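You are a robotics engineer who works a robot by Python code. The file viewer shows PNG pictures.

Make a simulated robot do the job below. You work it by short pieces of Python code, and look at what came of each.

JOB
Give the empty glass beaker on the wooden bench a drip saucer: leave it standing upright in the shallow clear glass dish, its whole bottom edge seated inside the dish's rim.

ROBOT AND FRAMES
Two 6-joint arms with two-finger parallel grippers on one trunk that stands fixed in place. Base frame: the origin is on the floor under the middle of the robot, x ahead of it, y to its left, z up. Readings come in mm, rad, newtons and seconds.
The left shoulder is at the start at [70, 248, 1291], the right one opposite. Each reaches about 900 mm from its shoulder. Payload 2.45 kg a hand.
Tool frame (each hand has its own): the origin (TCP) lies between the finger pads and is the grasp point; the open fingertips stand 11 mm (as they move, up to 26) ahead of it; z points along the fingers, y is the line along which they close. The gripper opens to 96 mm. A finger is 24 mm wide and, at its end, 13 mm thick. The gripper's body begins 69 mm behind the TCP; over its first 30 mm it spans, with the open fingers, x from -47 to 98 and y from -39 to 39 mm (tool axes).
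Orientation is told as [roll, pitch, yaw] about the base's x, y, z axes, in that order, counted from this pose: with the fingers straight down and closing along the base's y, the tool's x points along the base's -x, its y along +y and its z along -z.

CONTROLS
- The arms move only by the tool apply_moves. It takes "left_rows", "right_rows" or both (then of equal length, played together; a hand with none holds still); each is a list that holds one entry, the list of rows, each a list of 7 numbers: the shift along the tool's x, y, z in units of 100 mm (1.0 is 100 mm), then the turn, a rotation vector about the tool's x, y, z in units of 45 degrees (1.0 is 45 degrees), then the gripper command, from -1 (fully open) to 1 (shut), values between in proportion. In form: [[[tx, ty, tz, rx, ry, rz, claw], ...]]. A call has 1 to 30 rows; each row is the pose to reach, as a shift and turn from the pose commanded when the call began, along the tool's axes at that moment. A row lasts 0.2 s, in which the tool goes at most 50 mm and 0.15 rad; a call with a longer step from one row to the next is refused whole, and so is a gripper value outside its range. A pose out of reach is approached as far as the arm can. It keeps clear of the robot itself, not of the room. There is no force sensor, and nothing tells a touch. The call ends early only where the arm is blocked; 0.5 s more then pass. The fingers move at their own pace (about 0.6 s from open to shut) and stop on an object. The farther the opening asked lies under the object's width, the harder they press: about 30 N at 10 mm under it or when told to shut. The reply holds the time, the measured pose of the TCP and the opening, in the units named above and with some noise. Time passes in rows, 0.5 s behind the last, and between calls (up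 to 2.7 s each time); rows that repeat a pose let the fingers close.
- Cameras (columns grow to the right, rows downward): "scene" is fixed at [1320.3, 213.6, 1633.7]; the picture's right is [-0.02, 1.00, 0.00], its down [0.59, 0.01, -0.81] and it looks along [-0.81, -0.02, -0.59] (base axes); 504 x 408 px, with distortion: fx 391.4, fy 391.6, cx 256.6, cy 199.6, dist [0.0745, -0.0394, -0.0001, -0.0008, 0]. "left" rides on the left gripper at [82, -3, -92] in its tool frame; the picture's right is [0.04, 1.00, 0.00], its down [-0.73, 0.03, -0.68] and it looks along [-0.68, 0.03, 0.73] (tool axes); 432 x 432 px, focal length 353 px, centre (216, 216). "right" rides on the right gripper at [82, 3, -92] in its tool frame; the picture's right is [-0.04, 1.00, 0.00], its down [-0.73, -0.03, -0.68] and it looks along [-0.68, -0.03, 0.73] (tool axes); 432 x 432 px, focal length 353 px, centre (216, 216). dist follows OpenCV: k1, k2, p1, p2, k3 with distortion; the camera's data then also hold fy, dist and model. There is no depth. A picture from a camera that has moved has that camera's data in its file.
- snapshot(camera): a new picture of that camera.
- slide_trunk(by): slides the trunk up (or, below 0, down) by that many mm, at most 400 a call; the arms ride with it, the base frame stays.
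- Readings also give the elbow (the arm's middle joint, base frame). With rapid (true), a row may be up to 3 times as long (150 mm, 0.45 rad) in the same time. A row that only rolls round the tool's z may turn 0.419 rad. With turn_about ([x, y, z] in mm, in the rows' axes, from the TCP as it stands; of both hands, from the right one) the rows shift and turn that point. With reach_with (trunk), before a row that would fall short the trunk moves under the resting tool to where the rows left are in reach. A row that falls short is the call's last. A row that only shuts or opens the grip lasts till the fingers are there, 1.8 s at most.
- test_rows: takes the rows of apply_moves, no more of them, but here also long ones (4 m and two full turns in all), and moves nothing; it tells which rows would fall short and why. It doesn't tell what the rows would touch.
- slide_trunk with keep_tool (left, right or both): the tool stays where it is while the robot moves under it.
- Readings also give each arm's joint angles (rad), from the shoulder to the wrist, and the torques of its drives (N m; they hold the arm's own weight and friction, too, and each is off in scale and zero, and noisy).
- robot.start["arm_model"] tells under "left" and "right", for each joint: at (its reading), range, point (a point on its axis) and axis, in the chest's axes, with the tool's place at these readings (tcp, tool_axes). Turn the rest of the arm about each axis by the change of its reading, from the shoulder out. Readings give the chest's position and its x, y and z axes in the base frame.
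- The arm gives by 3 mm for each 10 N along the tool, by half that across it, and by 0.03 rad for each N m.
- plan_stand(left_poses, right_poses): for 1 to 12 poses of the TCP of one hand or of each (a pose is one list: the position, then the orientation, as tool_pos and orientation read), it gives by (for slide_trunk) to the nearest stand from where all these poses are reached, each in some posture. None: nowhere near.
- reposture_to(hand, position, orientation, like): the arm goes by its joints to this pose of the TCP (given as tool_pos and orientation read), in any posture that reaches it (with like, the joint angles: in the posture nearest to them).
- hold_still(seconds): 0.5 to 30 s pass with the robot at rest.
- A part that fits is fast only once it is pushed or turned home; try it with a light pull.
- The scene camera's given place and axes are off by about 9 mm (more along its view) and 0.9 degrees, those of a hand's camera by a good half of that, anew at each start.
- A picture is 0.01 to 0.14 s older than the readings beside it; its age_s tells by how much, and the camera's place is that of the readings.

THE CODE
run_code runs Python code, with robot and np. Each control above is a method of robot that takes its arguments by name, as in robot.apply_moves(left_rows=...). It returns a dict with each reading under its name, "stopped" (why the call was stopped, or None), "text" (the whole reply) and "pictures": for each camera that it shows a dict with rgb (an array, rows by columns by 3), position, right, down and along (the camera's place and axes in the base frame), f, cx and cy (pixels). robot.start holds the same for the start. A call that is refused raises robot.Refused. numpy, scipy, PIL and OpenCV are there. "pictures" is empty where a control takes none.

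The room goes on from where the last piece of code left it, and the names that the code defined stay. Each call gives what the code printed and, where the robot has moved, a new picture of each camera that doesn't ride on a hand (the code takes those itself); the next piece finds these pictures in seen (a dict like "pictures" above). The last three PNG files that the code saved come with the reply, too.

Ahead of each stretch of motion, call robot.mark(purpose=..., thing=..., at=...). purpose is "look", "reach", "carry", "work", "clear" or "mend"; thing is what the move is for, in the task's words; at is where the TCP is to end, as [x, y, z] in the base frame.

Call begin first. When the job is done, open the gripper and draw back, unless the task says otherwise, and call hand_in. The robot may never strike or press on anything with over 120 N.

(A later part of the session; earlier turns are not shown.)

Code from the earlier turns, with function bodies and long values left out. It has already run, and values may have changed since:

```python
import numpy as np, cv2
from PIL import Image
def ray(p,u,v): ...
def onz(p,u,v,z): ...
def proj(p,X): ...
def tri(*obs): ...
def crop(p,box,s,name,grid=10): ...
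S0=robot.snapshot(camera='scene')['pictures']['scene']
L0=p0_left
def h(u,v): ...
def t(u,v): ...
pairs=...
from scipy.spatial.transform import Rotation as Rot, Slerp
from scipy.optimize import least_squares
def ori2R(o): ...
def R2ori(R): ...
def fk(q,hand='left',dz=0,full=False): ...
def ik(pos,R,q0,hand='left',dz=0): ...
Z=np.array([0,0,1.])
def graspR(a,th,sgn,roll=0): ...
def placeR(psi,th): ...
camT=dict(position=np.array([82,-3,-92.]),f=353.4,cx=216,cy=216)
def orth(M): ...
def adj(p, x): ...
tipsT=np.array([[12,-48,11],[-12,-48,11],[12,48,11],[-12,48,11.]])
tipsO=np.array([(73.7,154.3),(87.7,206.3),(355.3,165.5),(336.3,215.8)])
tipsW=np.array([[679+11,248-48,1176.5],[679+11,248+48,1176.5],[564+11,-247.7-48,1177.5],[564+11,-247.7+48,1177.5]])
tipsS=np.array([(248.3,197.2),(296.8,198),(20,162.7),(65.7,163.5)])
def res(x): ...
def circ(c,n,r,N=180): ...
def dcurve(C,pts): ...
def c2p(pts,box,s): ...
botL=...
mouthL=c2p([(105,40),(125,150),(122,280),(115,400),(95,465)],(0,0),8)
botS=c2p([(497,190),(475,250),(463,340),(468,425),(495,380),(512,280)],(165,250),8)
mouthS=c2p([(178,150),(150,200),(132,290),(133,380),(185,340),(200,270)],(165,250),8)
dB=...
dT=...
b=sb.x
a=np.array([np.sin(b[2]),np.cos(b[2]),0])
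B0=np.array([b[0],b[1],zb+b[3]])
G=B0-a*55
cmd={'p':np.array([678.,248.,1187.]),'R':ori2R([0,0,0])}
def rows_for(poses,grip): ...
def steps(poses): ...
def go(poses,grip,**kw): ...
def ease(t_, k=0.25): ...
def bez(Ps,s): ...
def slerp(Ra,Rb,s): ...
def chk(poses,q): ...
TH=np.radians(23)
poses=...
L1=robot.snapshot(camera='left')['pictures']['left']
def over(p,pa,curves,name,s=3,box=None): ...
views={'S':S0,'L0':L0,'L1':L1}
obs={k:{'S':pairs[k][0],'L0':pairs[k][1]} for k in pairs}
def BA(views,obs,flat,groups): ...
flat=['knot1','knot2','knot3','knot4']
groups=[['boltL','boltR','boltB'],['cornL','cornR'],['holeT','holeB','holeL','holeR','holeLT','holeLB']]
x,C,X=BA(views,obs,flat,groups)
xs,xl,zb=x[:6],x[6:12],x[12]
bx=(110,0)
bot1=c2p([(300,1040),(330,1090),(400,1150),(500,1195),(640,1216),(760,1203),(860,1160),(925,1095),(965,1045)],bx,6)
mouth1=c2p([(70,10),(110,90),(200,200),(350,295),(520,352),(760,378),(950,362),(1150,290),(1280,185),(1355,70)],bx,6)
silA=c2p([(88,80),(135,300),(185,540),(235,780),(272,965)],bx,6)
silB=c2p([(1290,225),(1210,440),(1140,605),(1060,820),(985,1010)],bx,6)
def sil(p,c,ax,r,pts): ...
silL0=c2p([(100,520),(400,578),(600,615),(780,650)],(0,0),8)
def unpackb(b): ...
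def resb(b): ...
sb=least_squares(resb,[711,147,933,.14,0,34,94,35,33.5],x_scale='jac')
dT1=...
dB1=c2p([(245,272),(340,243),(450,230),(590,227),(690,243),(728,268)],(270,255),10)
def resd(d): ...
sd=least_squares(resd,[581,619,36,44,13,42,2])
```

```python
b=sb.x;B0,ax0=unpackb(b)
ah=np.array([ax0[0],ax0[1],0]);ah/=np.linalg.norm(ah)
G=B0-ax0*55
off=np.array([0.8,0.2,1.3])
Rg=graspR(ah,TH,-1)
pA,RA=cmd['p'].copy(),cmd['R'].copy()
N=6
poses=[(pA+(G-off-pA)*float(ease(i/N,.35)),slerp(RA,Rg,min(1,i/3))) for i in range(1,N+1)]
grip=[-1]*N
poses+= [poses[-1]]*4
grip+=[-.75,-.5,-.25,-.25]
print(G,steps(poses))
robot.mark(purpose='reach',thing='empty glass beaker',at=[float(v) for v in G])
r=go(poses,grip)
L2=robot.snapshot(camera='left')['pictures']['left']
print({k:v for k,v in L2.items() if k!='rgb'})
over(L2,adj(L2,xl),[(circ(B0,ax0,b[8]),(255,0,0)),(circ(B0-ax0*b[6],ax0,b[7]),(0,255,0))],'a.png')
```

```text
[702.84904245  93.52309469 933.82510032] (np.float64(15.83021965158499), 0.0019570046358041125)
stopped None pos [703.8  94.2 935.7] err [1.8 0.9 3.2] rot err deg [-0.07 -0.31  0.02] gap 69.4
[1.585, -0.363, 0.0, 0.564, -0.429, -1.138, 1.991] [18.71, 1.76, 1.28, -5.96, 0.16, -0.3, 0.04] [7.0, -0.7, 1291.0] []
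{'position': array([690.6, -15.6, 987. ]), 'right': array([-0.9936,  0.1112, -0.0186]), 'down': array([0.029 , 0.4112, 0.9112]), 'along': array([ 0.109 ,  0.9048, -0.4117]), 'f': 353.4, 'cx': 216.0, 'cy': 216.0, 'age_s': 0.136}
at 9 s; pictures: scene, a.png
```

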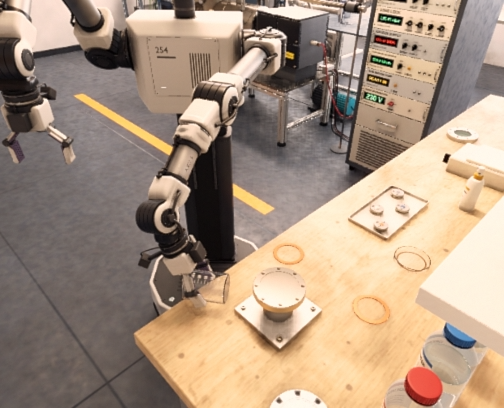

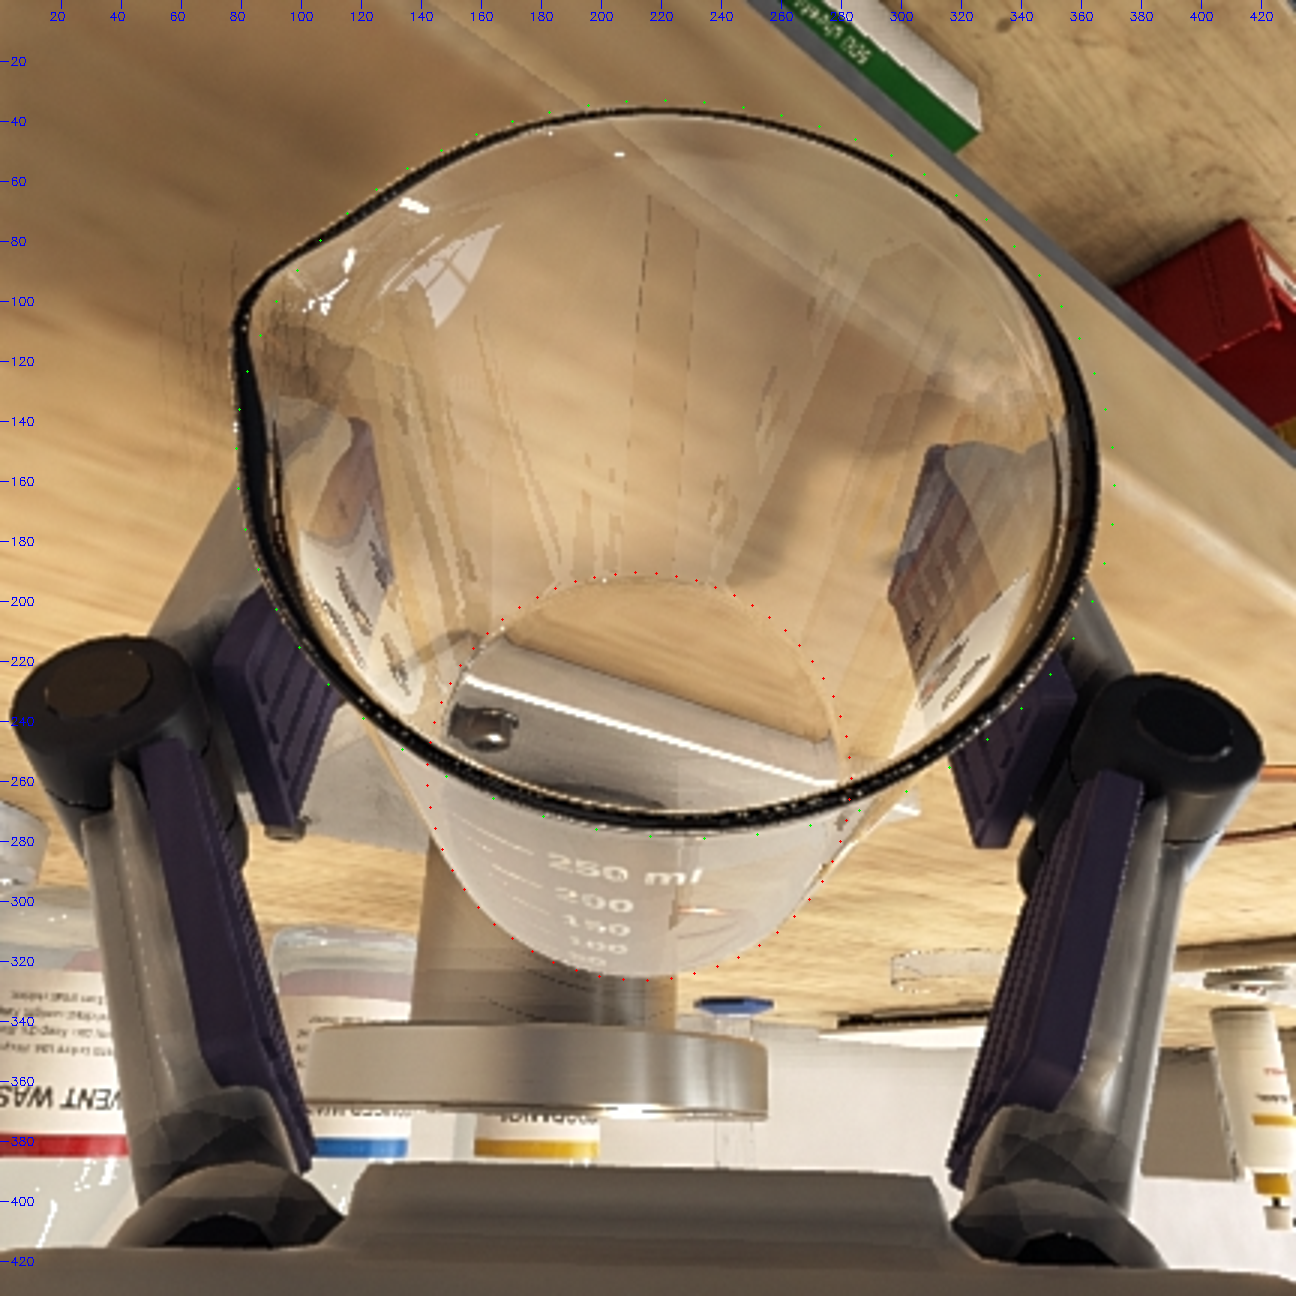

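```python
camN=dict(position=np.array([82,-3,-92.]),f=353.4,cx=216,cy=216,right=camT['right'],down=camT['down'],along=camT['along'])
Ta=adj(camN,xl)
def toolpose(p):
    M=orth(np.stack([p['right'],p['down'],p['along']],1));Mt=orth(np.stack([camN['right'],camN['down'],camN['along']],1))
    R=M@Mt.T;return np.array(p['position'])-R@camN['position'],R
p2,R2=toolpose(L2);print(p2,np.degrees(Rot.from_matrix(R2@cmd['R'].T).as_rotvec()))
Bt=R2.T@(B0-p2);At=R2.T@ax0;print(Bt,At,np.degrees(np.arctan2(At[2],-At[0])))
crop(L2,(60,20,380,340),4,'a.png',20)
def upright(psi,At):
    R=placeR(psi,TH);v=R@At;w=np.cross(v,-Z)
    return Rot.from_rotvec(w/np.linalg.norm(w)*np.arcsin(np.linalg.norm(w))).as_matrix()@R
D=np.array([sd.x[0],sd.x[1],zb])
Rp=upright(np.radians(-25),At)
P3=D+Z*40-Rp@Bt
print(P3,np.degrees(Rot.from_matrix(cmd['R'].T@Rp).magnitude()))
N=28
ctrl=[cmd['p'],cmd['p']+[0,0,150],[600,150,1120],[560,480,1090],P3+[0,0,70],P3]
ss=np.linspace(0,1,400);cur=np.array([bez(ctrl,s_) for s_ in ss]);al=np.r_[0,np.cumsum(np.linalg.norm(np.diff(cur,axis=0),axis=1))]
def at(s_): return np.array([np.interp(s_*al[-1],al,cur[:,k]) for k in range(3)])
poses=[(at(float(ease(i/N,.25))),slerp(cmd['R'],Rp,float(ease((i-4)/(N-7),.2)))) for i in range(1,N+1)]
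print(steps(poses),al[-1])
q=np.array(r['left_joint angles'])
bpts=np.r_[circ(Bt,At,35,24),circ(Bt-At*45,At,35,24),circ(Bt-At*93,At,38,24)]
gpts=np.array([[x_,y_,z_] for x_ in(-47,98) for y_ in(-40,40) for z_ in(-69,-130)]+[[x_,y_,z_] for x_ in(-14,14) for y_ in(-62,62) for z_ in(22,-30)])
def dped(W):
    dr=np.maximum(np.hypot(W[:,0]-748,W[:,1]-266.5)-58,0);dz=np.maximum(W[:,2]-987,0);return np.hypot(dr,dz).min()
for p,R in poses:
    q,e=ik(p,R,q);W=bpts@R.T+p;Wg=gpts@R.T+p
    print(p.round(0),q.round(2),round(e,1),'low',W[:,2].min().round(0),Wg[:,2].min().round(0),'ped',dped(W).round(0),dped(Wg).round(0),fk(q,full=True)[2][5].round(0))
print(robot.test_rows(left_rows=rows_for(poses,-.25))['text'])
```

```text
[704.4373765   94.97655818 934.28992704] [-0.0604716  -0.22273021 -0.06109418]
[-48.70317143   1.41670762  21.73462291] [-0.91679224  0.00110478  0.39936294] 23.538374286083933
[579.76839797 619.94550923 992.08011153] 110.5777468472197
(np.float64(31.86305931812435), 0.11487772392385541) 669.1695354611666
[702.  93. 935.] [ 1.54 -0.36  0.    0.48 -0.43 -1.19  1.97] 0.0 low 897.0 909.0 ped 66.0 104.0 [ 690.   13. 1125.]
[702.  93. 942.] [ 1.57 -0.36  0.    0.52 -0.43 -1.18  1.97] 0.0 low 904.0 916.0 ped 66.0 104.0 [ 690.   14. 1132.]
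[701.  94. 953.] [ 1.61 -0.36  0.    0.57 -0.41 -1.16  1.97] 0.0 low 915.0 927.0 ped 66.0 104.0 [ 689.   14. 1143.]
[699.  95. 969.] [ 1.67 -0.37  0.    0.64 -0.39 -1.14  1.97] 0.0 low 931.0 943.0 ped 65.0 102.0 [ 688.   15. 1159.]
[696.  99. 989.] [ 1.76 -0.37  0.    0.75 -0.36 -1.1   1.97] 0.0 low 951.0 962.0 ped 62.0 98.0 [ 683.   21. 1179.]
[ 688.  106. 1011.] [ 1.86 -0.37  0.    0.9  -0.3  -1.02  1.97] 0.0 low 973.0 984.0 ped 56.0 90.0 [ 674.   34. 1204.]
[ 677.  121. 1034.] [ 1.98 -0.35  0.    1.08 -0.23 -0.91  1.96] 0.0 low 994.0 1005.0 ped 51.0 80.0 [ 660.   58. 1230.]
[ 664.  143. 1053.] [ 2.09 -0.31  0.    1.26 -0.15 -0.78  1.94] 0.0 low 1009.0 1022.0 ped 49.0 74.0 [ 642.   94. 1252.]
[ 652.  169. 1066.] [ 2.18 -0.25  0.    1.42 -0.08 -0.65  1.9 ] 0.0 low 1018.0 1033.0 ped 52.0 73.0 [ 623.  136. 1268.]
[ 640.  198. 1075.] [ 2.24 -0.16  0.    1.55 -0.02 -0.53  1.85] 0.0 low 1023.0 1041.0 ped 56.0 79.0 [ 603.  180. 1277.]
[ 630.  227. 1080.] [ 2.29 -0.06  0.    1.65  0.04 -0.42  1.78] 0.0 low 1026.0 1045.0 ped 63.0 85.0 [ 584.  224. 1282.]
[ 621.  258. 1084.] [ 2.32  0.06  0.    1.73  0.08 -0.33  1.71] 0.0 low 1026.0 1046.0 ped 73.0 90.0 [ 566.  269. 1283.]
[ 612.  288. 1086.] [ 2.35  0.2   0.    1.79  0.13 -0.25  1.62] 0.0 low 1026.0 1046.0 ped 86.0 98.0 [ 547.  313. 1280.]
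[ 605.  319. 1086.] [ 2.37  0.34  0.    1.83  0.18 -0.2   1.52] 0.0 low 1024.0 1045.0 ped 101.0 108.0 [ 529.  357. 1275.]
[ 599.  351. 1085.] [ 2.39  0.49  0.    1.85  0.24 -0.17  1.41] 0.0 low 1022.0 1044.0 ped 114.0 123.0 [ 512.  399. 1266.]
[ 593.  382. 1083.] [ 2.41  0.64  0.    1.85  0.28 -0.16  1.31] 0.0 low 1019.0 1042.0 ped 130.0 144.0 [ 495.  440. 1255.]
[ 589.  413. 1080.] [ 2.43  0.79  0.    1.83  0.32 -0.17  1.22] 0.0 low 1016.0 1040.0 ped 149.0 165.0 [ 479.  480. 1242.]
[ 585.  445. 1076.] [ 2.45  0.93  0.    1.79  0.36 -0.2   1.15] 0.0 low 1012.0 1038.0 ped 169.0 177.0 [ 463.  518. 1227.]
[ 582.  476. 1071.] [ 2.45  1.04  0.    1.74  0.42 -0.24  1.07] 0.0 low 1008.0 1035.0 ped 190.0 191.0 [ 449.  554. 1209.]
[ 580.  507. 1065.] [ 2.44  1.14  0.    1.67  0.52 -0.31  0.97] 0.0 low 1004.0 1031.0 ped 212.0 207.0 [ 436.  588. 1189.]
[ 578.  538. 1057.] [ 2.4   1.19  0.    1.59  0.67 -0.41  0.85] 0.0 low 998.0 1027.0 ped 235.0 224.0 [ 424.  620. 1167.]
[ 578.  566. 1047.] [ 2.31  1.2   0.    1.5   0.84 -0.54  0.75] 0.0 low 990.0 1020.0 ped 256.0 242.0 [ 416.  648. 1145.]
[ 578.  588. 1036.] [ 2.2   1.17  0.    1.41  0.99 -0.67  0.7 ] 0.0 low 981.0 1012.0 ped 273.0 256.0 [ 410.  670. 1126.]
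[ 578.  605. 1024.] [ 2.09  1.14  0.    1.32  1.1  -0.78  0.67] 0.0 low 970.0 1002.0 ped 285.0 267.0 [ 408.  685. 1108.]
[ 579.  615. 1012.] [ 2.    1.11  0.    1.26  1.17 -0.86  0.66] 0.0 low 958.0 990.0 ped 293.0 273.0 [ 408.  695. 1094.]
[ 580.  619. 1001.] [ 1.94  1.08  0.    1.22  1.22 -0.91  0.65] 0.0 low 948.0 979.0 ped 296.0 275.0 [ 408.  699. 1084.]
[580. 620. 994.] [ 1.9   1.07  0.    1.2   1.25 -0.93  0.64] 0.0 low 941.0 973.0 ped 297.0 276.0 [ 408.  700. 1077.]
[580. 620. 992.] [ 1.89  1.06  0.    1.2   1.26 -0.94  0.64] 0.0 low 939.0 970.0 ped 297.0 276.0 [ 408.  700. 1075.]
every row is in reach
at 9 s; pictures: scene, a.png
```

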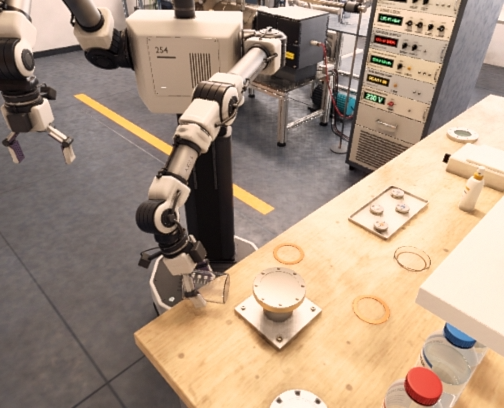

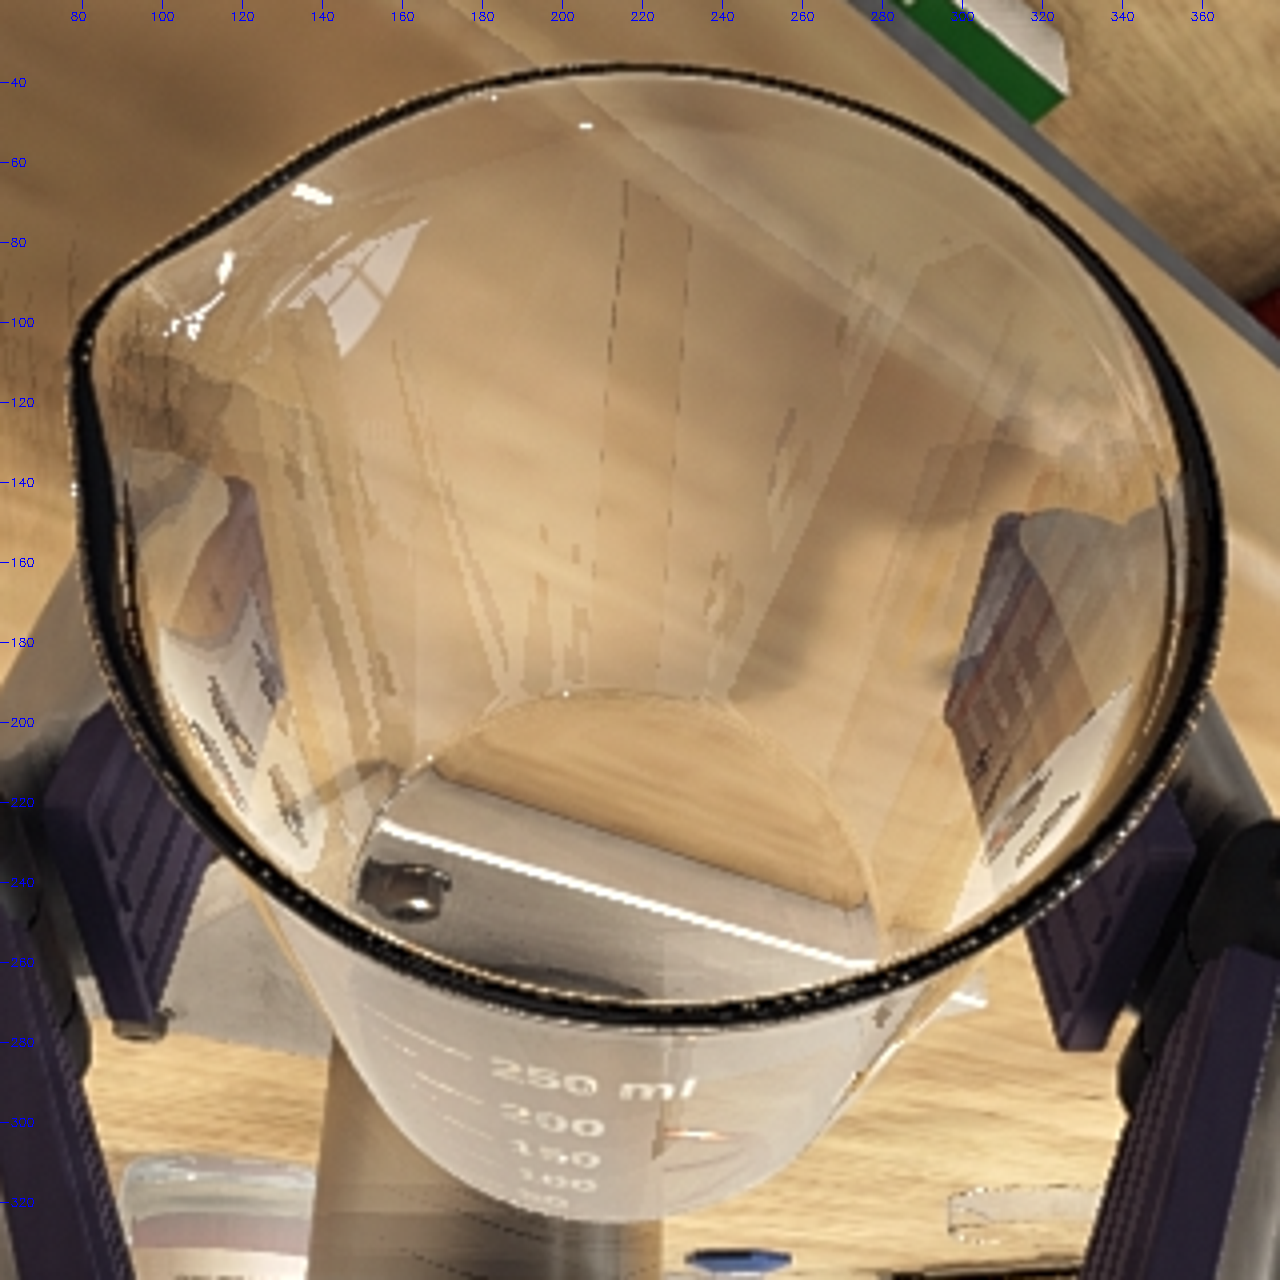

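```python
def plan(c2,c3,i0,i1):
    ctrl=[cmd['p'],cmd['p']+[0,0,150],c2,c3,P3+[0,0,70],P3]
    cur=np.array([bez(ctrl,s_) for s_ in ss]);al=np.r_[0,np.cumsum(np.linalg.norm(np.diff(cur,axis=0),axis=1))]
    at=lambda s_: np.array([np.interp(s_*al[-1],al,cur[:,k]) for k in range(3)])
    return [(at(float(ease(i/N,.25))),slerp(cmd['R'],Rp,float(ease((i-i0)/(i1-i0),.2)))) for i in range(1,N+1)]
for args in (([600,150,1120],[560,480,1090],4,25),([620,150,1130],[640,480,1040],4,25),([620,150,1130],[640,480,1040],4,27),([630,150,1140],[660,480,1020],4,25),([620,150,1130],[640,480,1040],3,23)):
    ps=plan(*args);q=np.array(r['left_joint angles']);Q=[];dm=1e9
    for p,R in ps:
        q,e=ik(p,R,q);Q.append(q);dm=min(dm,dped(np.r_[bpts,gpts]@R.T+p))
    Q=np.array(Q);print(args,np.round(steps(ps),2),'q6max',Q[:,5].max().round(2),'q2min',Q[:,1].min().round(2),'dq',np.abs(np.diff(Q,axis=0)).max(0).round(2),'ped',round(dm))
```

```text
([600, 150, 1120], [560, 480, 1090], 4, 25) [31.86  0.11] q6max -0.16 q2min -0.37 dq [0.12 0.15 0.   0.18 0.17 0.13 0.12] ped 49
([620, 150, 1130], [640, 480, 1040], 4, 25) [31.15  0.11] q6max -0.23 q2min -0.37 dq [0.11 0.13 0.   0.17 0.15 0.13 0.19] ped 42
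([620, 150, 1130], [640, 480, 1040], 4, 27) [31.15  0.1 ] q6max -0.25 q2min -0.37 dq [0.11 0.12 0.   0.16 0.12 0.12 0.14] ped 42
([630, 150, 1140], [660, 480, 1020], 4, 25) [31.08  0.11] q6max -0.25 q2min -0.37 dq [0.11 0.12 0.   0.16 0.17 0.13 0.2 ] ped 39
([620, 150, 1130], [640, 480, 1040], 3, 23) [31.15  0.12] q6max -0.21 q2min -0.37 dq [0.12 0.13 0.   0.18 0.25 0.14 0.29] ped 40
at 9 s; pictures: none, as the robot has not moved
```

```python
poses=plan([615,150,1140],[635,480,1045],4,27)
print(robot.test_rows(left_rows=rows_for(poses,-.25))['text'])
robot.mark(purpose='carry',thing='empty glass beaker',at=[float(v) for v in D+Z*3-Rp@Bt])
r=go(poses,-.25)
L3=robot.snapshot(camera='left')['pictures']['left']
print({k:v for k,v in L3.items() if k!='rgb'})
p3,R3=toolpose(L3);print(p3-cmd['p'],np.degrees(Rot.from_matrix(R3@cmd['R'].T).as_rotvec()))
over(L3,adj(L3,xl),[(circ(p3+R3@Bt,R3@At,b[8]),(255,0,0)),(circ(p3+R3@(Bt-At*b[6]),R3@At,b[7]),(0,255,0)),(circ(D+Z*12.5,Z,43.6),(0,0,255))],'a.png')
```

```text
every row is in reach
stopped None pos [580.9 618.8 994.2] err [ 1.1 -1.1  2.1] rot err deg [-0.09  0.17  0.12] gap 69.4
[1.92, 1.075, 0.0, 1.225, 1.243, -0.916, 0.634] [11.22, -6.65, 1.02, -5.39, 0.82, -0.95, 0.01] [5.0, 1.7, 1290.0] []
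{'position': array([ 536.2,  644. , 1104.5]), 'right': array([-0.4067, -0.9127,  0.0386]), 'down': array([-0.843 ,  0.3586, -0.4009]), 'along': array([ 0.3522, -0.1955, -0.9153]), 'f': 353.4, 'cx': 216.0, 'cy': 216.0, 'age_s': 0.115}
[ 1.84967027 -0.39434597  0.45358345] [-0.06948171  0.09355102  0.12586469]
at 16 s; pictures: scene, a.png
```

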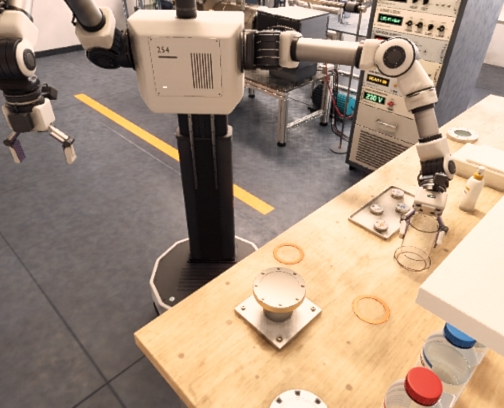

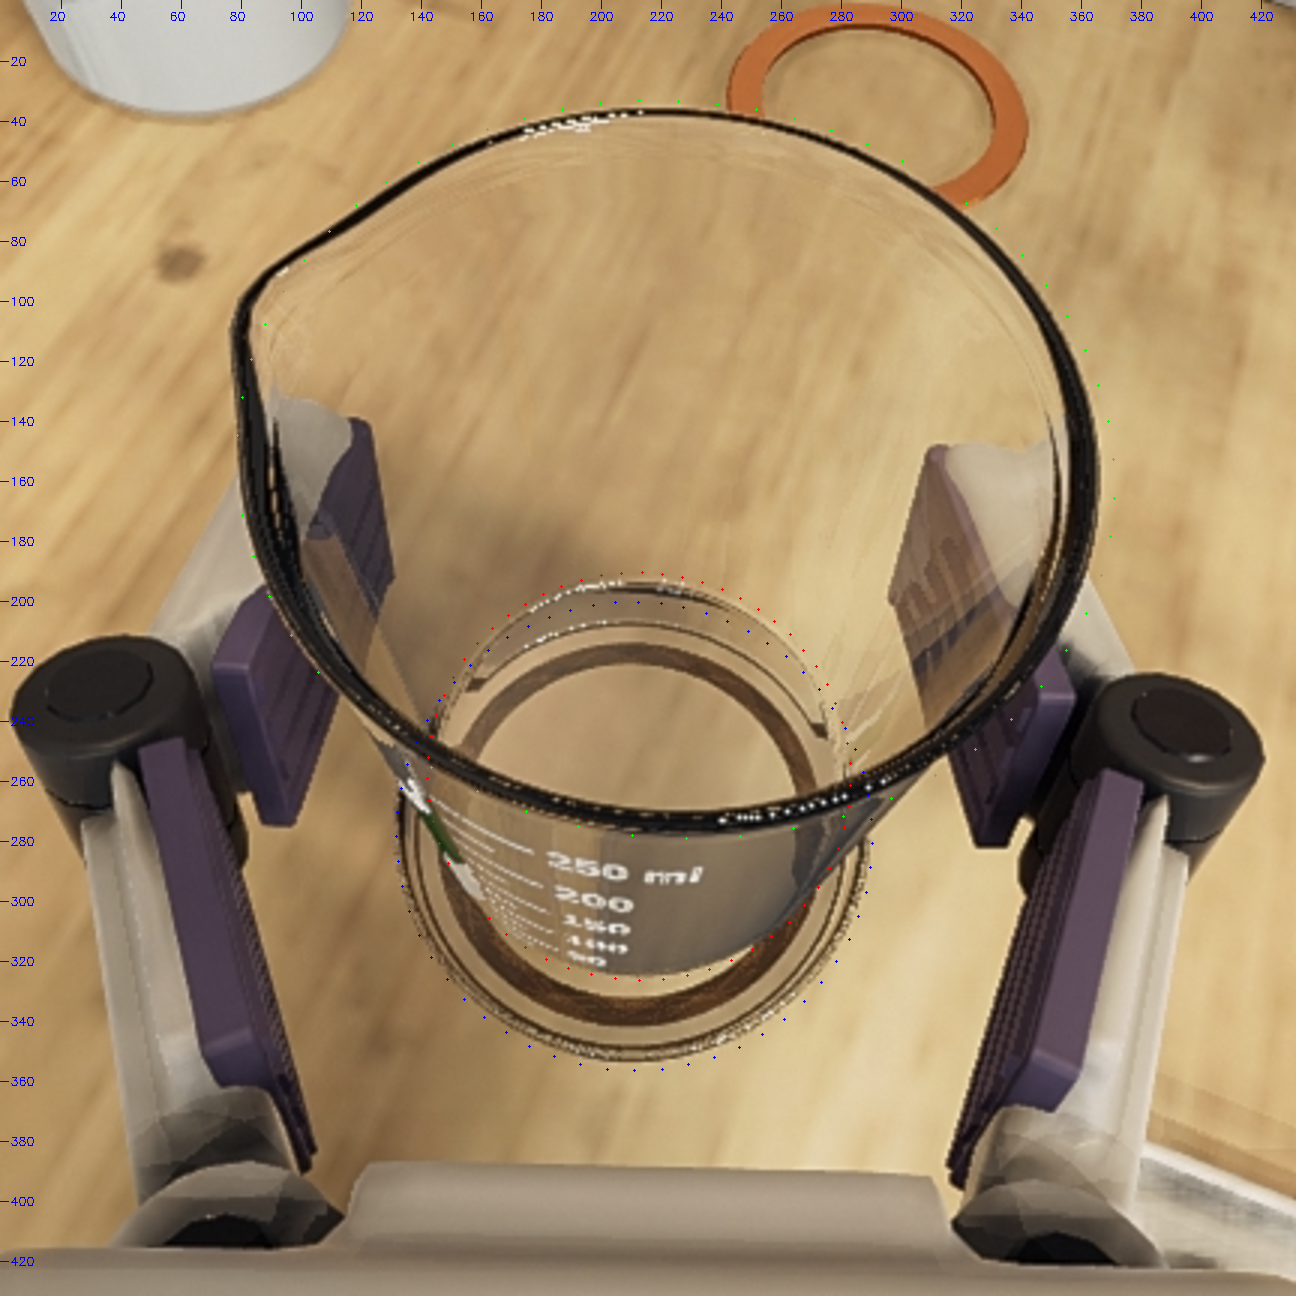

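```python
crop(L3,(120,180,300,365),7,'a.png',10)
S3=robot.snapshot(camera='scene')['pictures']['scene']
over(S3,adj(S3,xs),[(circ(p3+R3@Bt,R3@At,b[8]),(255,0,0)),(circ(p3+R3@(Bt-At*b[6]),R3@At,b[7]),(0,160,0))],'b.png',12,(380,185,470,280))
```

```text
at 16 s; pictures: a.png, b.png
```

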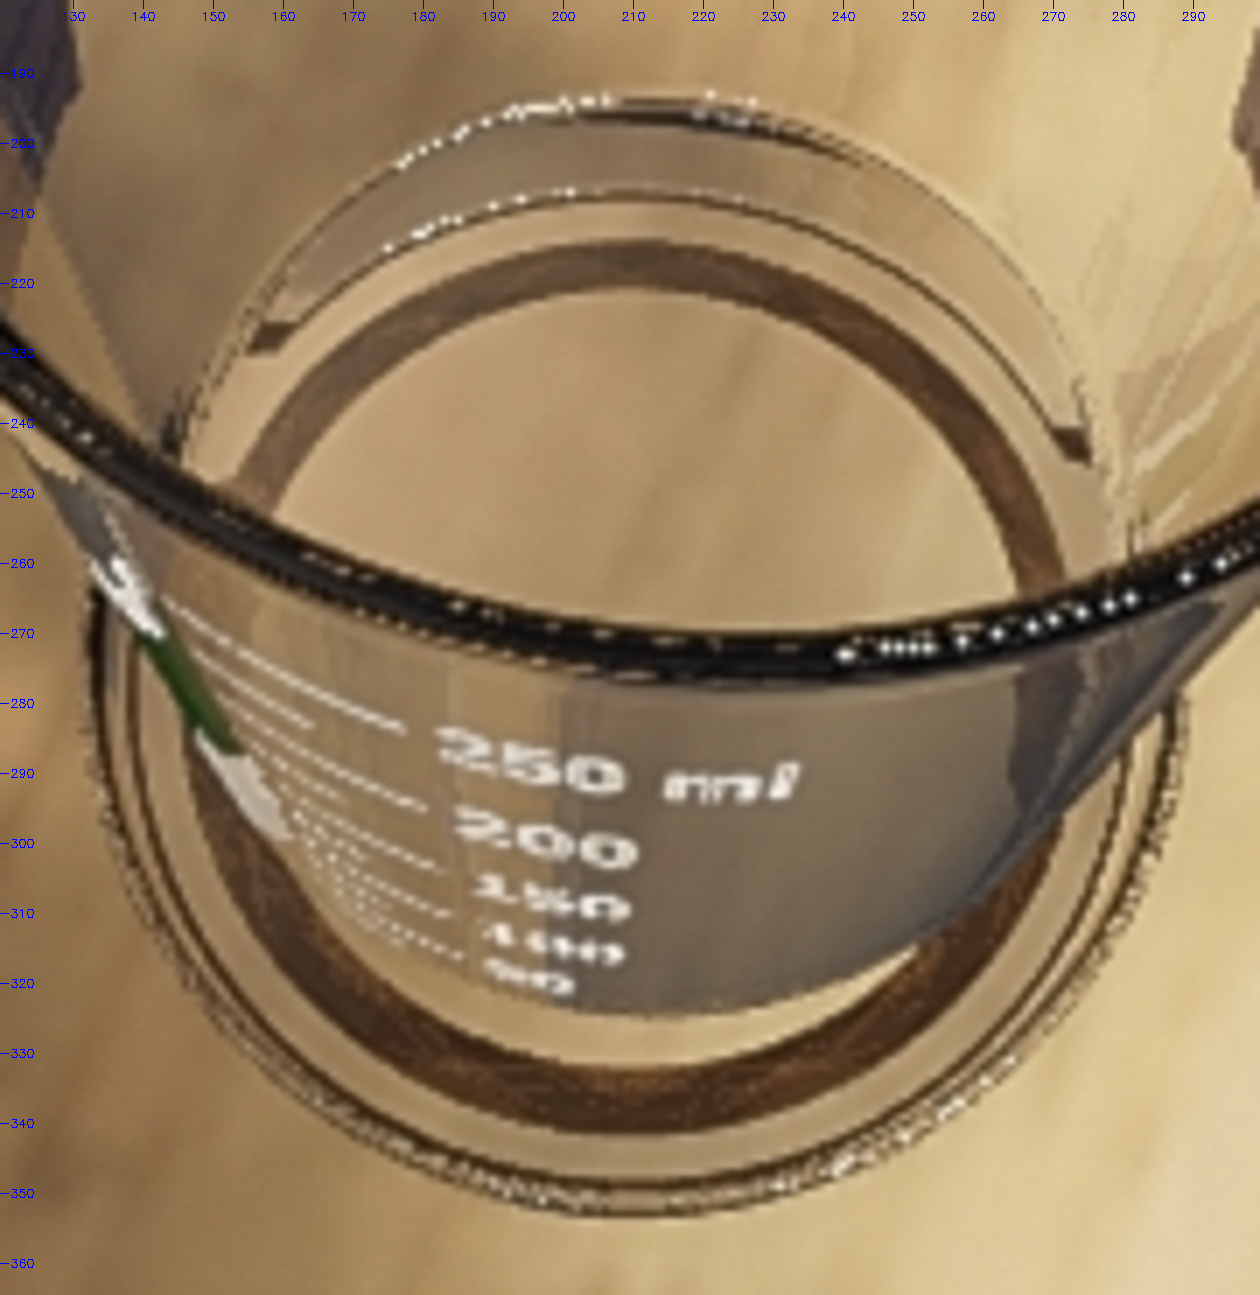

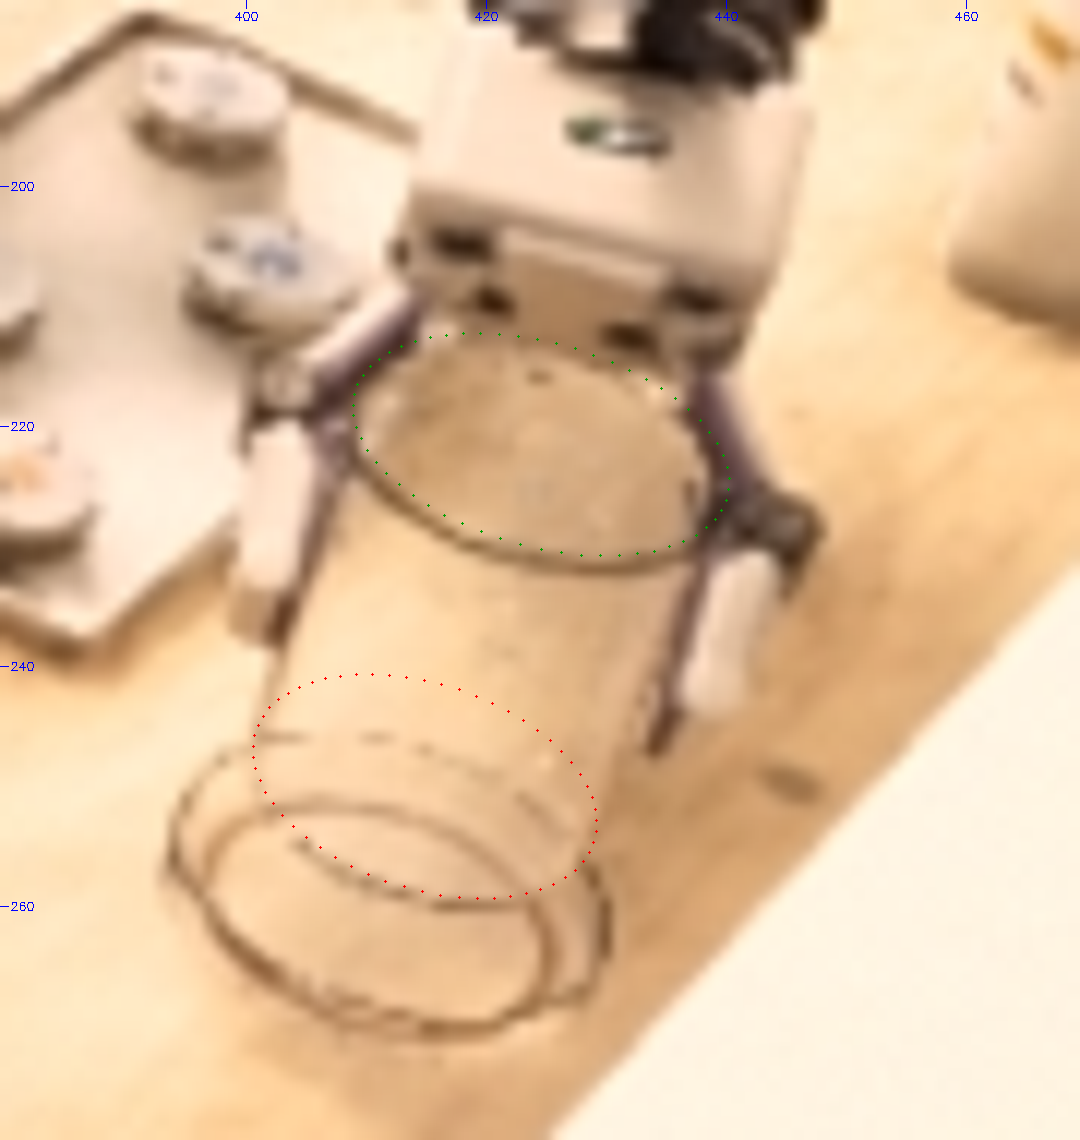

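```python
bx=(120,180)
rimO=c2p([(85,640),(88,760),(125,880),(200,1010),(310,1115),(450,1187),(630,1217),(800,1192),(950,1125),(1060,1030),(1150,880),(1183,740)],bx,7)
flo=c2p([(130,690),(145,810),(200,950),(300,1065),(450,1152),(635,1185),(800,1160),(950,1078),(1060,950),(1125,770),(1040,412),(930,300),(790,222),(630,194),(470,220),(330,305)],bx,7)
stO=c2p([(635,238),(480,268),(350,345),(250,450),(800,275),(930,365),(1030,495),(635,1135),(450,1095),(300,1000),(205,850),(830,1090),(980,985),(1055,850)],bx,7)
bb=c2p([(650,1016),(560,1008),(750,1005),(860,970),(950,912),(440,970),(350,915),(650,97),(500,115),(380,180),(270,300),(850,140),(960,215),(1050,330)],bx,7)
C3=adj(L3,xl)
def fitc(p,pts,z,x0):
    s=least_squares(lambda d:dcurve(proj(p,circ([d[0],d[1],z],Z,d[2])),pts),x0);return s.x.round(2),np.abs(s.fun).max().round(2)
print('rim',fitc(C3,rimO,zb+12.5,[580,618,43]))
print('floor',fitc(C3,flo,zb+1.5,[580,618,41]))
print('stain',fitc(C3,stO,zb+1.5,[580,618,36]))
Bw=p3+R3@Bt;print('beaker model',Bw,R3@At,'fit',fitc(C3,bb,Bw[2],[580,618,33]))
m3=c2p([(660,110),(800,130),(920,185),(1020,280),(1075,385),(1088,490),(1070,600),(1000,705),(880,780),(700,820),(540,805),(400,740),(300,640),(255,530),(500,135)],(0,0),3)
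print('mouth',fitc(C3,m3,Bw[2]+92.5,[580,618,34]))
def rj(d):
    return np.r_[dcurve(proj(C3,circ([d[0],d[1],d[2]],Z,d[3])),rimO)*.7,dcurve(proj(C['S'],circ([d[0],d[1],d[2]],Z,d[3]-.6)),dT),dcurve(proj(C['L1'],circ([d[0],d[1],d[2]],Z,d[3]-.6)),dT1)]
sj=least_squares(rj,[580,618,911,43.5]);print(sj.x,sj.fun.round(1))
```

```text
rim (array([580.94, 618.43,  43.52]), np.float64(0.43))
floor (array([581.7 , 618.22,  41.62]), np.float64(1.03))
stain (array([581.33, 618.54,  37.54]), np.float64(0.99))
beaker model [581.39167821 618.05439025 939.20351385] [-0.00163144 -0.00121448 -0.99999793] fit (array([580.89, 618.5 ,  32.49]), np.float64(1.78))
mouth (array([581.99, 618.71,  33.84]), np.float64(1.33))
[580.86872267 618.3345262  911.43062472  43.58228646] [-0.1  0.2 -0.1  0.1  0.1 -0.  -0.3 -0.5 -0.1  0.  -0.2 -0.4  0.7  0.1
  0.4  0.4  0.4  0.2  0.   0.  -0.2  0.7  0.4 -0.4 -0.1  0.1 -0.1 -0.2
 -0.   1.2  0.9  0.6  0.8 -0.  -0.1 -0.8]
at 16 s; pictures: none, as the robot has not moved
```

```python
pA=cmd['p'].copy();pB=pA+[-0.2,0,-39.0]
fr=[.1,.32,.56,.76,.89,.96,1.]
poses=[(pA+(pB-pA)*f,cmd['R']) for f in fr]
robot.mark(purpose='carry',thing='empty glass beaker',at=[float(v) for v in pB])
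r=go(poses,-.25)
L4=robot.snapshot(camera='left')['pictures']['left']
p4,R4=toolpose(L4);print(p4,p4-cmd['p'],np.degrees(Rot.from_matrix(R4@cmd['R'].T).as_rotvec()),p4+R4@Bt)
D=np.array([580.9,618.4,zb])
over(L4,adj(L4,xl),[(circ(p4+R4@Bt,R4@At,b[8]),(255,0,0)),(circ(D+Z*12.5,Z,43.6),(0,0,255))],'a.png')
d=np.abs(L4['rgb'].astype(int)-L3['rgb'].astype(int)).sum(2)
Image.fromarray(np.clip(d,0,255).astype(np.uint8)).resize((864,864)).save('c.png')
S4=robot.snapshot(camera='scene')['pictures']['scene']
crop(S4,(380,190,470,285),12,'b.png')
```

```text
stopped None pos [580.7 619.5 960.5] err [ 1.1 -0.4  7.4] rot err deg [-0.23 -0.34 -0.01] gap 69.4
[1.73, 0.997, 0.0, 1.124, 1.401, -1.042, 0.6] [5.07, -1.75, 1.06, -1.81, -0.76, 1.01, 0.02] [1.4, -0.5, 1291.0] []
[581.50908275 620.17449504 959.61877364] [1.94068478 0.2289858  6.53866212] [-0.20035283 -0.31787134  0.09774721] [581.66502392 618.55632823 906.2918853 ]
at 17 s; pictures: scene, a.png, c.png, b.png
```

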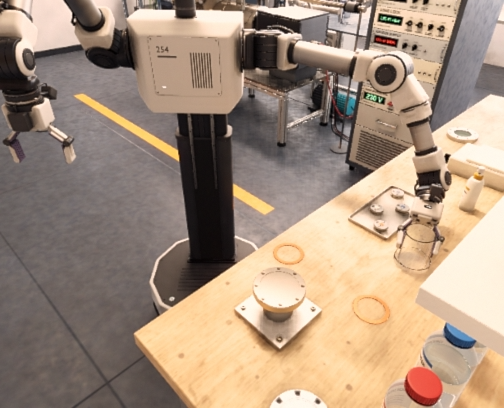

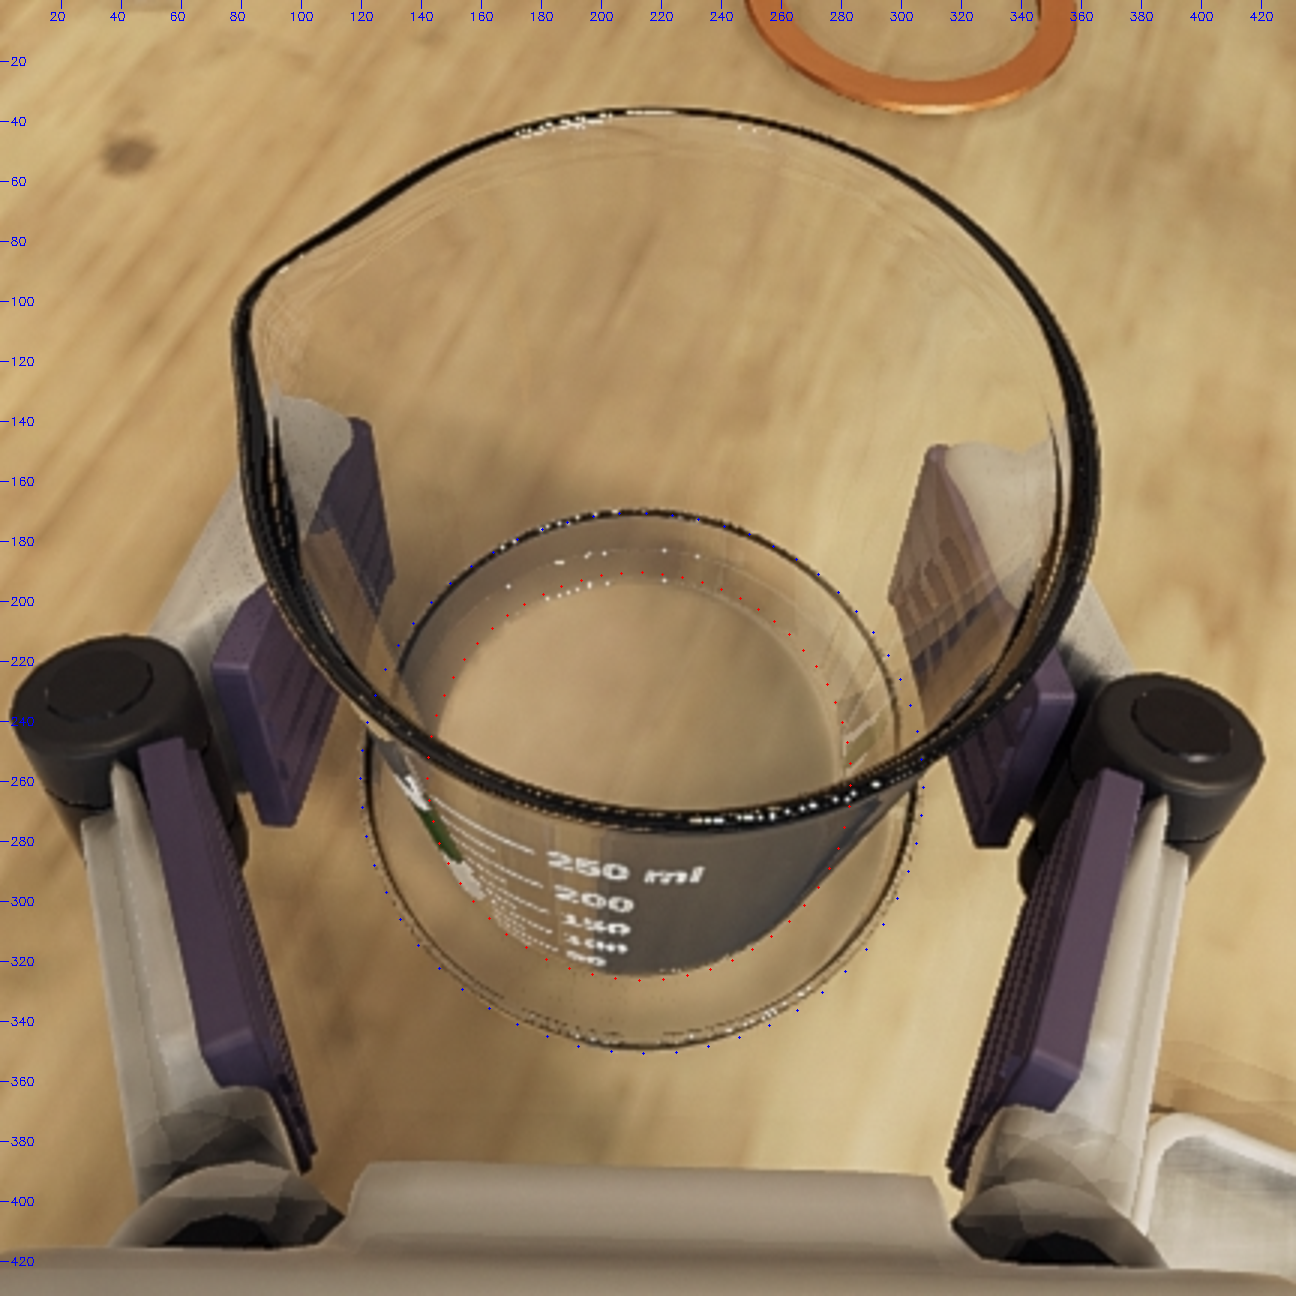

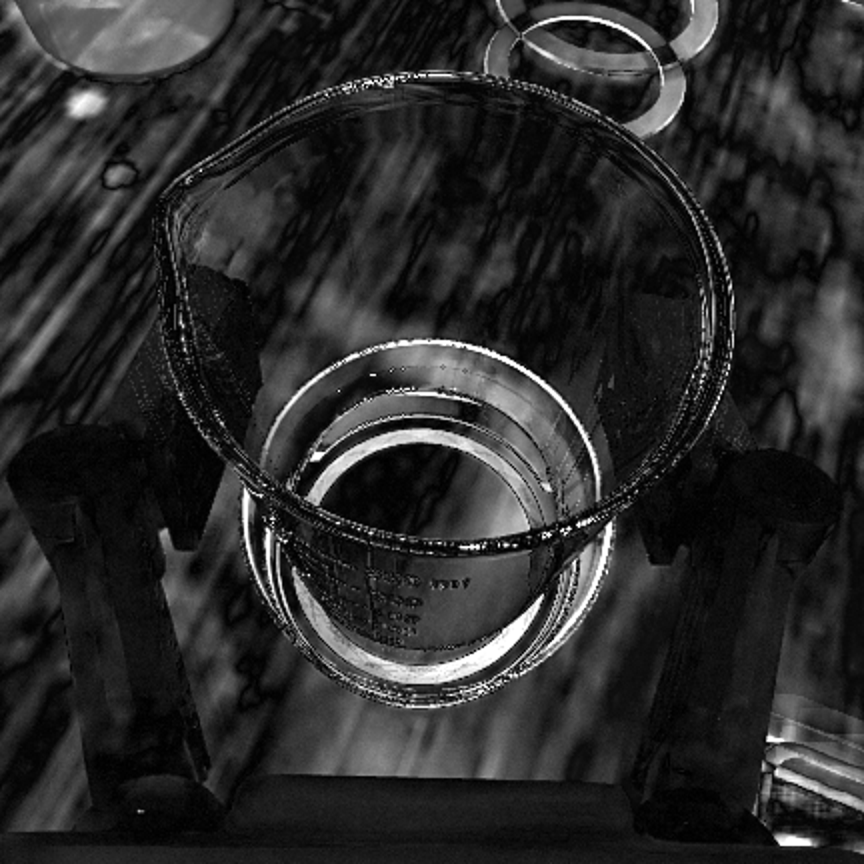

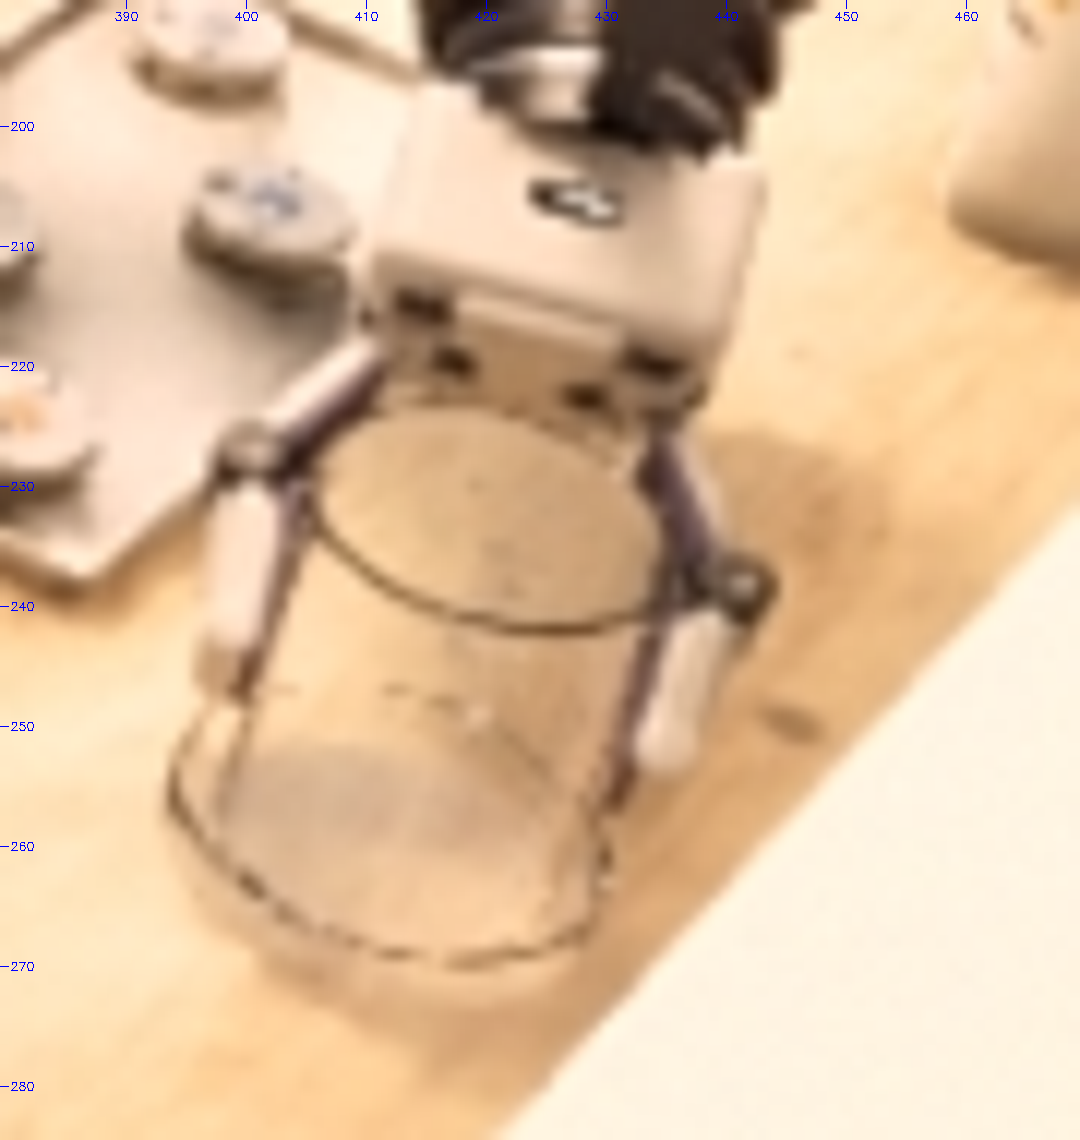

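```python
pA=cmd['p']+[0,0,4.5];Rr=cmd['R'].copy()
hd=np.array([Rr[0,2],Rr[1,2],0]);hd/=np.linalg.norm(hd)
pE=pA-hd*75+Z*110
poses=[(pA,Rr),(pA,Rr)];grip=[-.25,-1]
N=9
for i in range(1,N+1):
    poses.append((bez([pA,pA-hd*55+Z*25,pE],float(ease(i/N,.35))),Rr));grip.append(-1)
print(steps(poses));q=np.array(r['left_joint angles'])
for p,R in poses[2::2]:
    q,e=ik(p,R,q);print(p.round(0),q.round(2),round(e,1),fk(q,full=True)[2][[3,5]].round(0).tolist())
tr=robot.test_rows(left_rows=rows_for(poses,grip));print(tr['text'])
if 'every row is in reach' in tr['text']:
    robot.mark(purpose='clear',thing='empty glass beaker',at=[float(v) for v in pE])
    r=go(poses,grip)
    L5=robot.snapshot(camera='left')['pictures']['left']
    crop(L5,(0,0,432,432),3,'a.png',20)
    S5=robot.snapshot(camera='scene')['pictures']['scene']
    crop(S5,(380,190,470,285),12,'b.png')
```

```text
(np.float64(24.683137374074146), 0.0)
[577. 621. 959.] [ 1.73  1.    0.    1.12  1.39 -1.04  0.6 ] 0.0 [[276.0, 564.0, 1291.0], [405.0, 701.0, 1041.0]]
[557. 630. 973.] [ 1.83  1.09  0.    1.18  1.27 -0.99  0.61] 0.0 [[248.0, 580.0, 1305.0], [385.0, 710.0, 1056.0]]
[ 532.  642. 1007.] [ 2.11  1.27  0.    1.27  0.95 -0.84  0.72] 0.0 [[182.0, 606.0, 1320.0], [360.0, 722.0, 1090.0]]
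[ 516.  650. 1050.] [ 2.62  1.57  0.    1.3   0.11 -0.69  1.27] 7.6 [[98.0, 623.0, 1274.0], [351.0, 736.0, 1128.0]]
[ 512.  652. 1068.] [ 2.66  1.57  0.    1.27  0.04 -0.75  1.34] 16.1 [[98.0, 623.0, 1275.0], [354.0, 746.0, 1143.0]]
left hand would fall short: row 9, 10, 11 (row 9: the arm can't take that pose from this posture; short by 16.0 mm and 0.0 rad; the last pose is in reach with the trunk moved by 50.0 mm; with reach_with the robot looks for a place from which the rows are in reach)
at 17 s; pictures: scene
```

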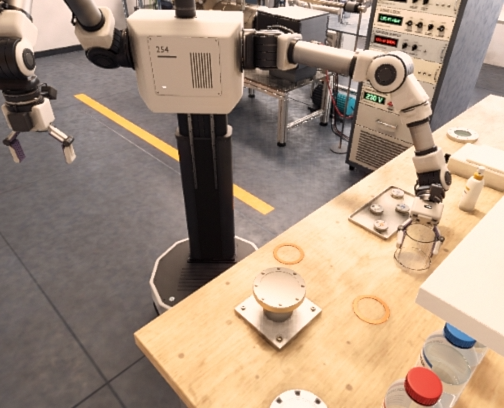

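```python
pE=pA-hd*70+Z*115
RE=placeR(np.radians(-25),np.radians(45))
poses=[(pA,Rr),(pA,Rr)];grip=[-.25,-1]
N=10
for i in range(1,N+1):
    poses.append((bez([pA,pA-hd*55+Z*28,pE],float(ease(i/N,.35))),slerp(Rr,RE,float(ease((i-2)/(N-2),.3)))));grip.append(-1)
print(steps(poses));q=np.array(r['left_joint angles'])
body=np.array([[x_,y_,-69] for x_ in np.linspace(-47,98,12) for y_ in np.linspace(-39,39,5)])
fing=np.array([[x_,s_*y_,z_] for x_ in(-12,12) for s_ in(-1,1) for y_,z_ in((48,11),(48,-15),(48,-35),(38,-50),(25,-69))])
def dbk(W):
    dr=np.maximum(np.hypot(W[:,0]-581.3,W[:,1]-618.5)-36,0);dz=np.maximum(W[:,2]-999,0);return np.hypot(dr,dz).min().round(0)
for p,R in poses[1:]:
    q,e=ik(p,R,q);print(p.round(0),q.round(2),round(e,1),fk(q,full=True)[2][5].round(0).tolist(),dbk(body@R.T+p),dbk(fing@R.T+p))
tr=robot.test_rows(left_rows=rows_for(poses,grip));print(tr['text'])
```

```text
(np.float64(22.40866102507602), 0.06688886510226708)
[580. 620. 958.] [ 1.72  0.99  0.    1.11  1.4  -1.04  0.61] 0.0 [408.0, 700.0, 1040.0] 22.0 12.0
[577. 621. 959.] [ 1.73  1.    0.    1.12  1.39 -1.04  0.6 ] 0.0 [406.0, 701.0, 1041.0] 25.0 11.0
[571. 624. 963.] [ 1.76  1.02  0.    1.14  1.36 -1.02  0.6 ] 0.0 [399.0, 704.0, 1045.0] 32.0 12.0
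[561. 628. 971.] [ 1.82  1.07  0.    1.18  1.28 -0.98  0.62] 0.0 [391.0, 708.0, 1056.0] 45.0 12.0
[549. 634. 984.] [ 1.96  1.15  0.    1.23  1.11 -0.87  0.68] 0.0 [382.0, 712.0, 1077.0] 62.0 16.0
[ 539.  639. 1000.] [ 2.14  1.25  0.    1.29  0.81 -0.72  0.84] 0.0 [377.0, 714.0, 1105.0] 79.0 22.0
[ 530.  643. 1019.] [ 2.38  1.37  0.    1.34  0.32 -0.59  1.2 ] 0.0 [375.0, 715.0, 1136.0] 98.0 36.0
[ 523.  646. 1040.] [ 2.76  1.57  0.    1.37 -0.55 -0.64  1.86] 1.6 [377.0, 716.0, 1168.0] 117.0 50.0
[ 519.  648. 1058.] [ 2.85  1.57  0.    1.36 -0.74 -0.73  2.04] 6.3 [386.0, 718.0, 1195.0] 133.0 64.0
[ 517.  649. 1069.] [ 2.91  1.57  0.    1.37 -0.85 -0.8   2.14] 7.7 [391.0, 717.0, 1213.0] 143.0 73.0
[ 516.  649. 1073.] [ 2.93  1.57  0.    1.37 -0.89 -0.82  2.17] 7.9 [393.0, 716.0, 1219.0] 147.0 77.0
left hand would fall short: row 9, 10, 11, 12 (row 9: the arm can't take that pose from this posture; short by 6.0 mm and 0.017 rad; the last pose is in reach with the trunk moved by 50.0 mm; with reach_with the robot looks for a place from which the rows are in reach)
at 17 s; pictures: scene
```

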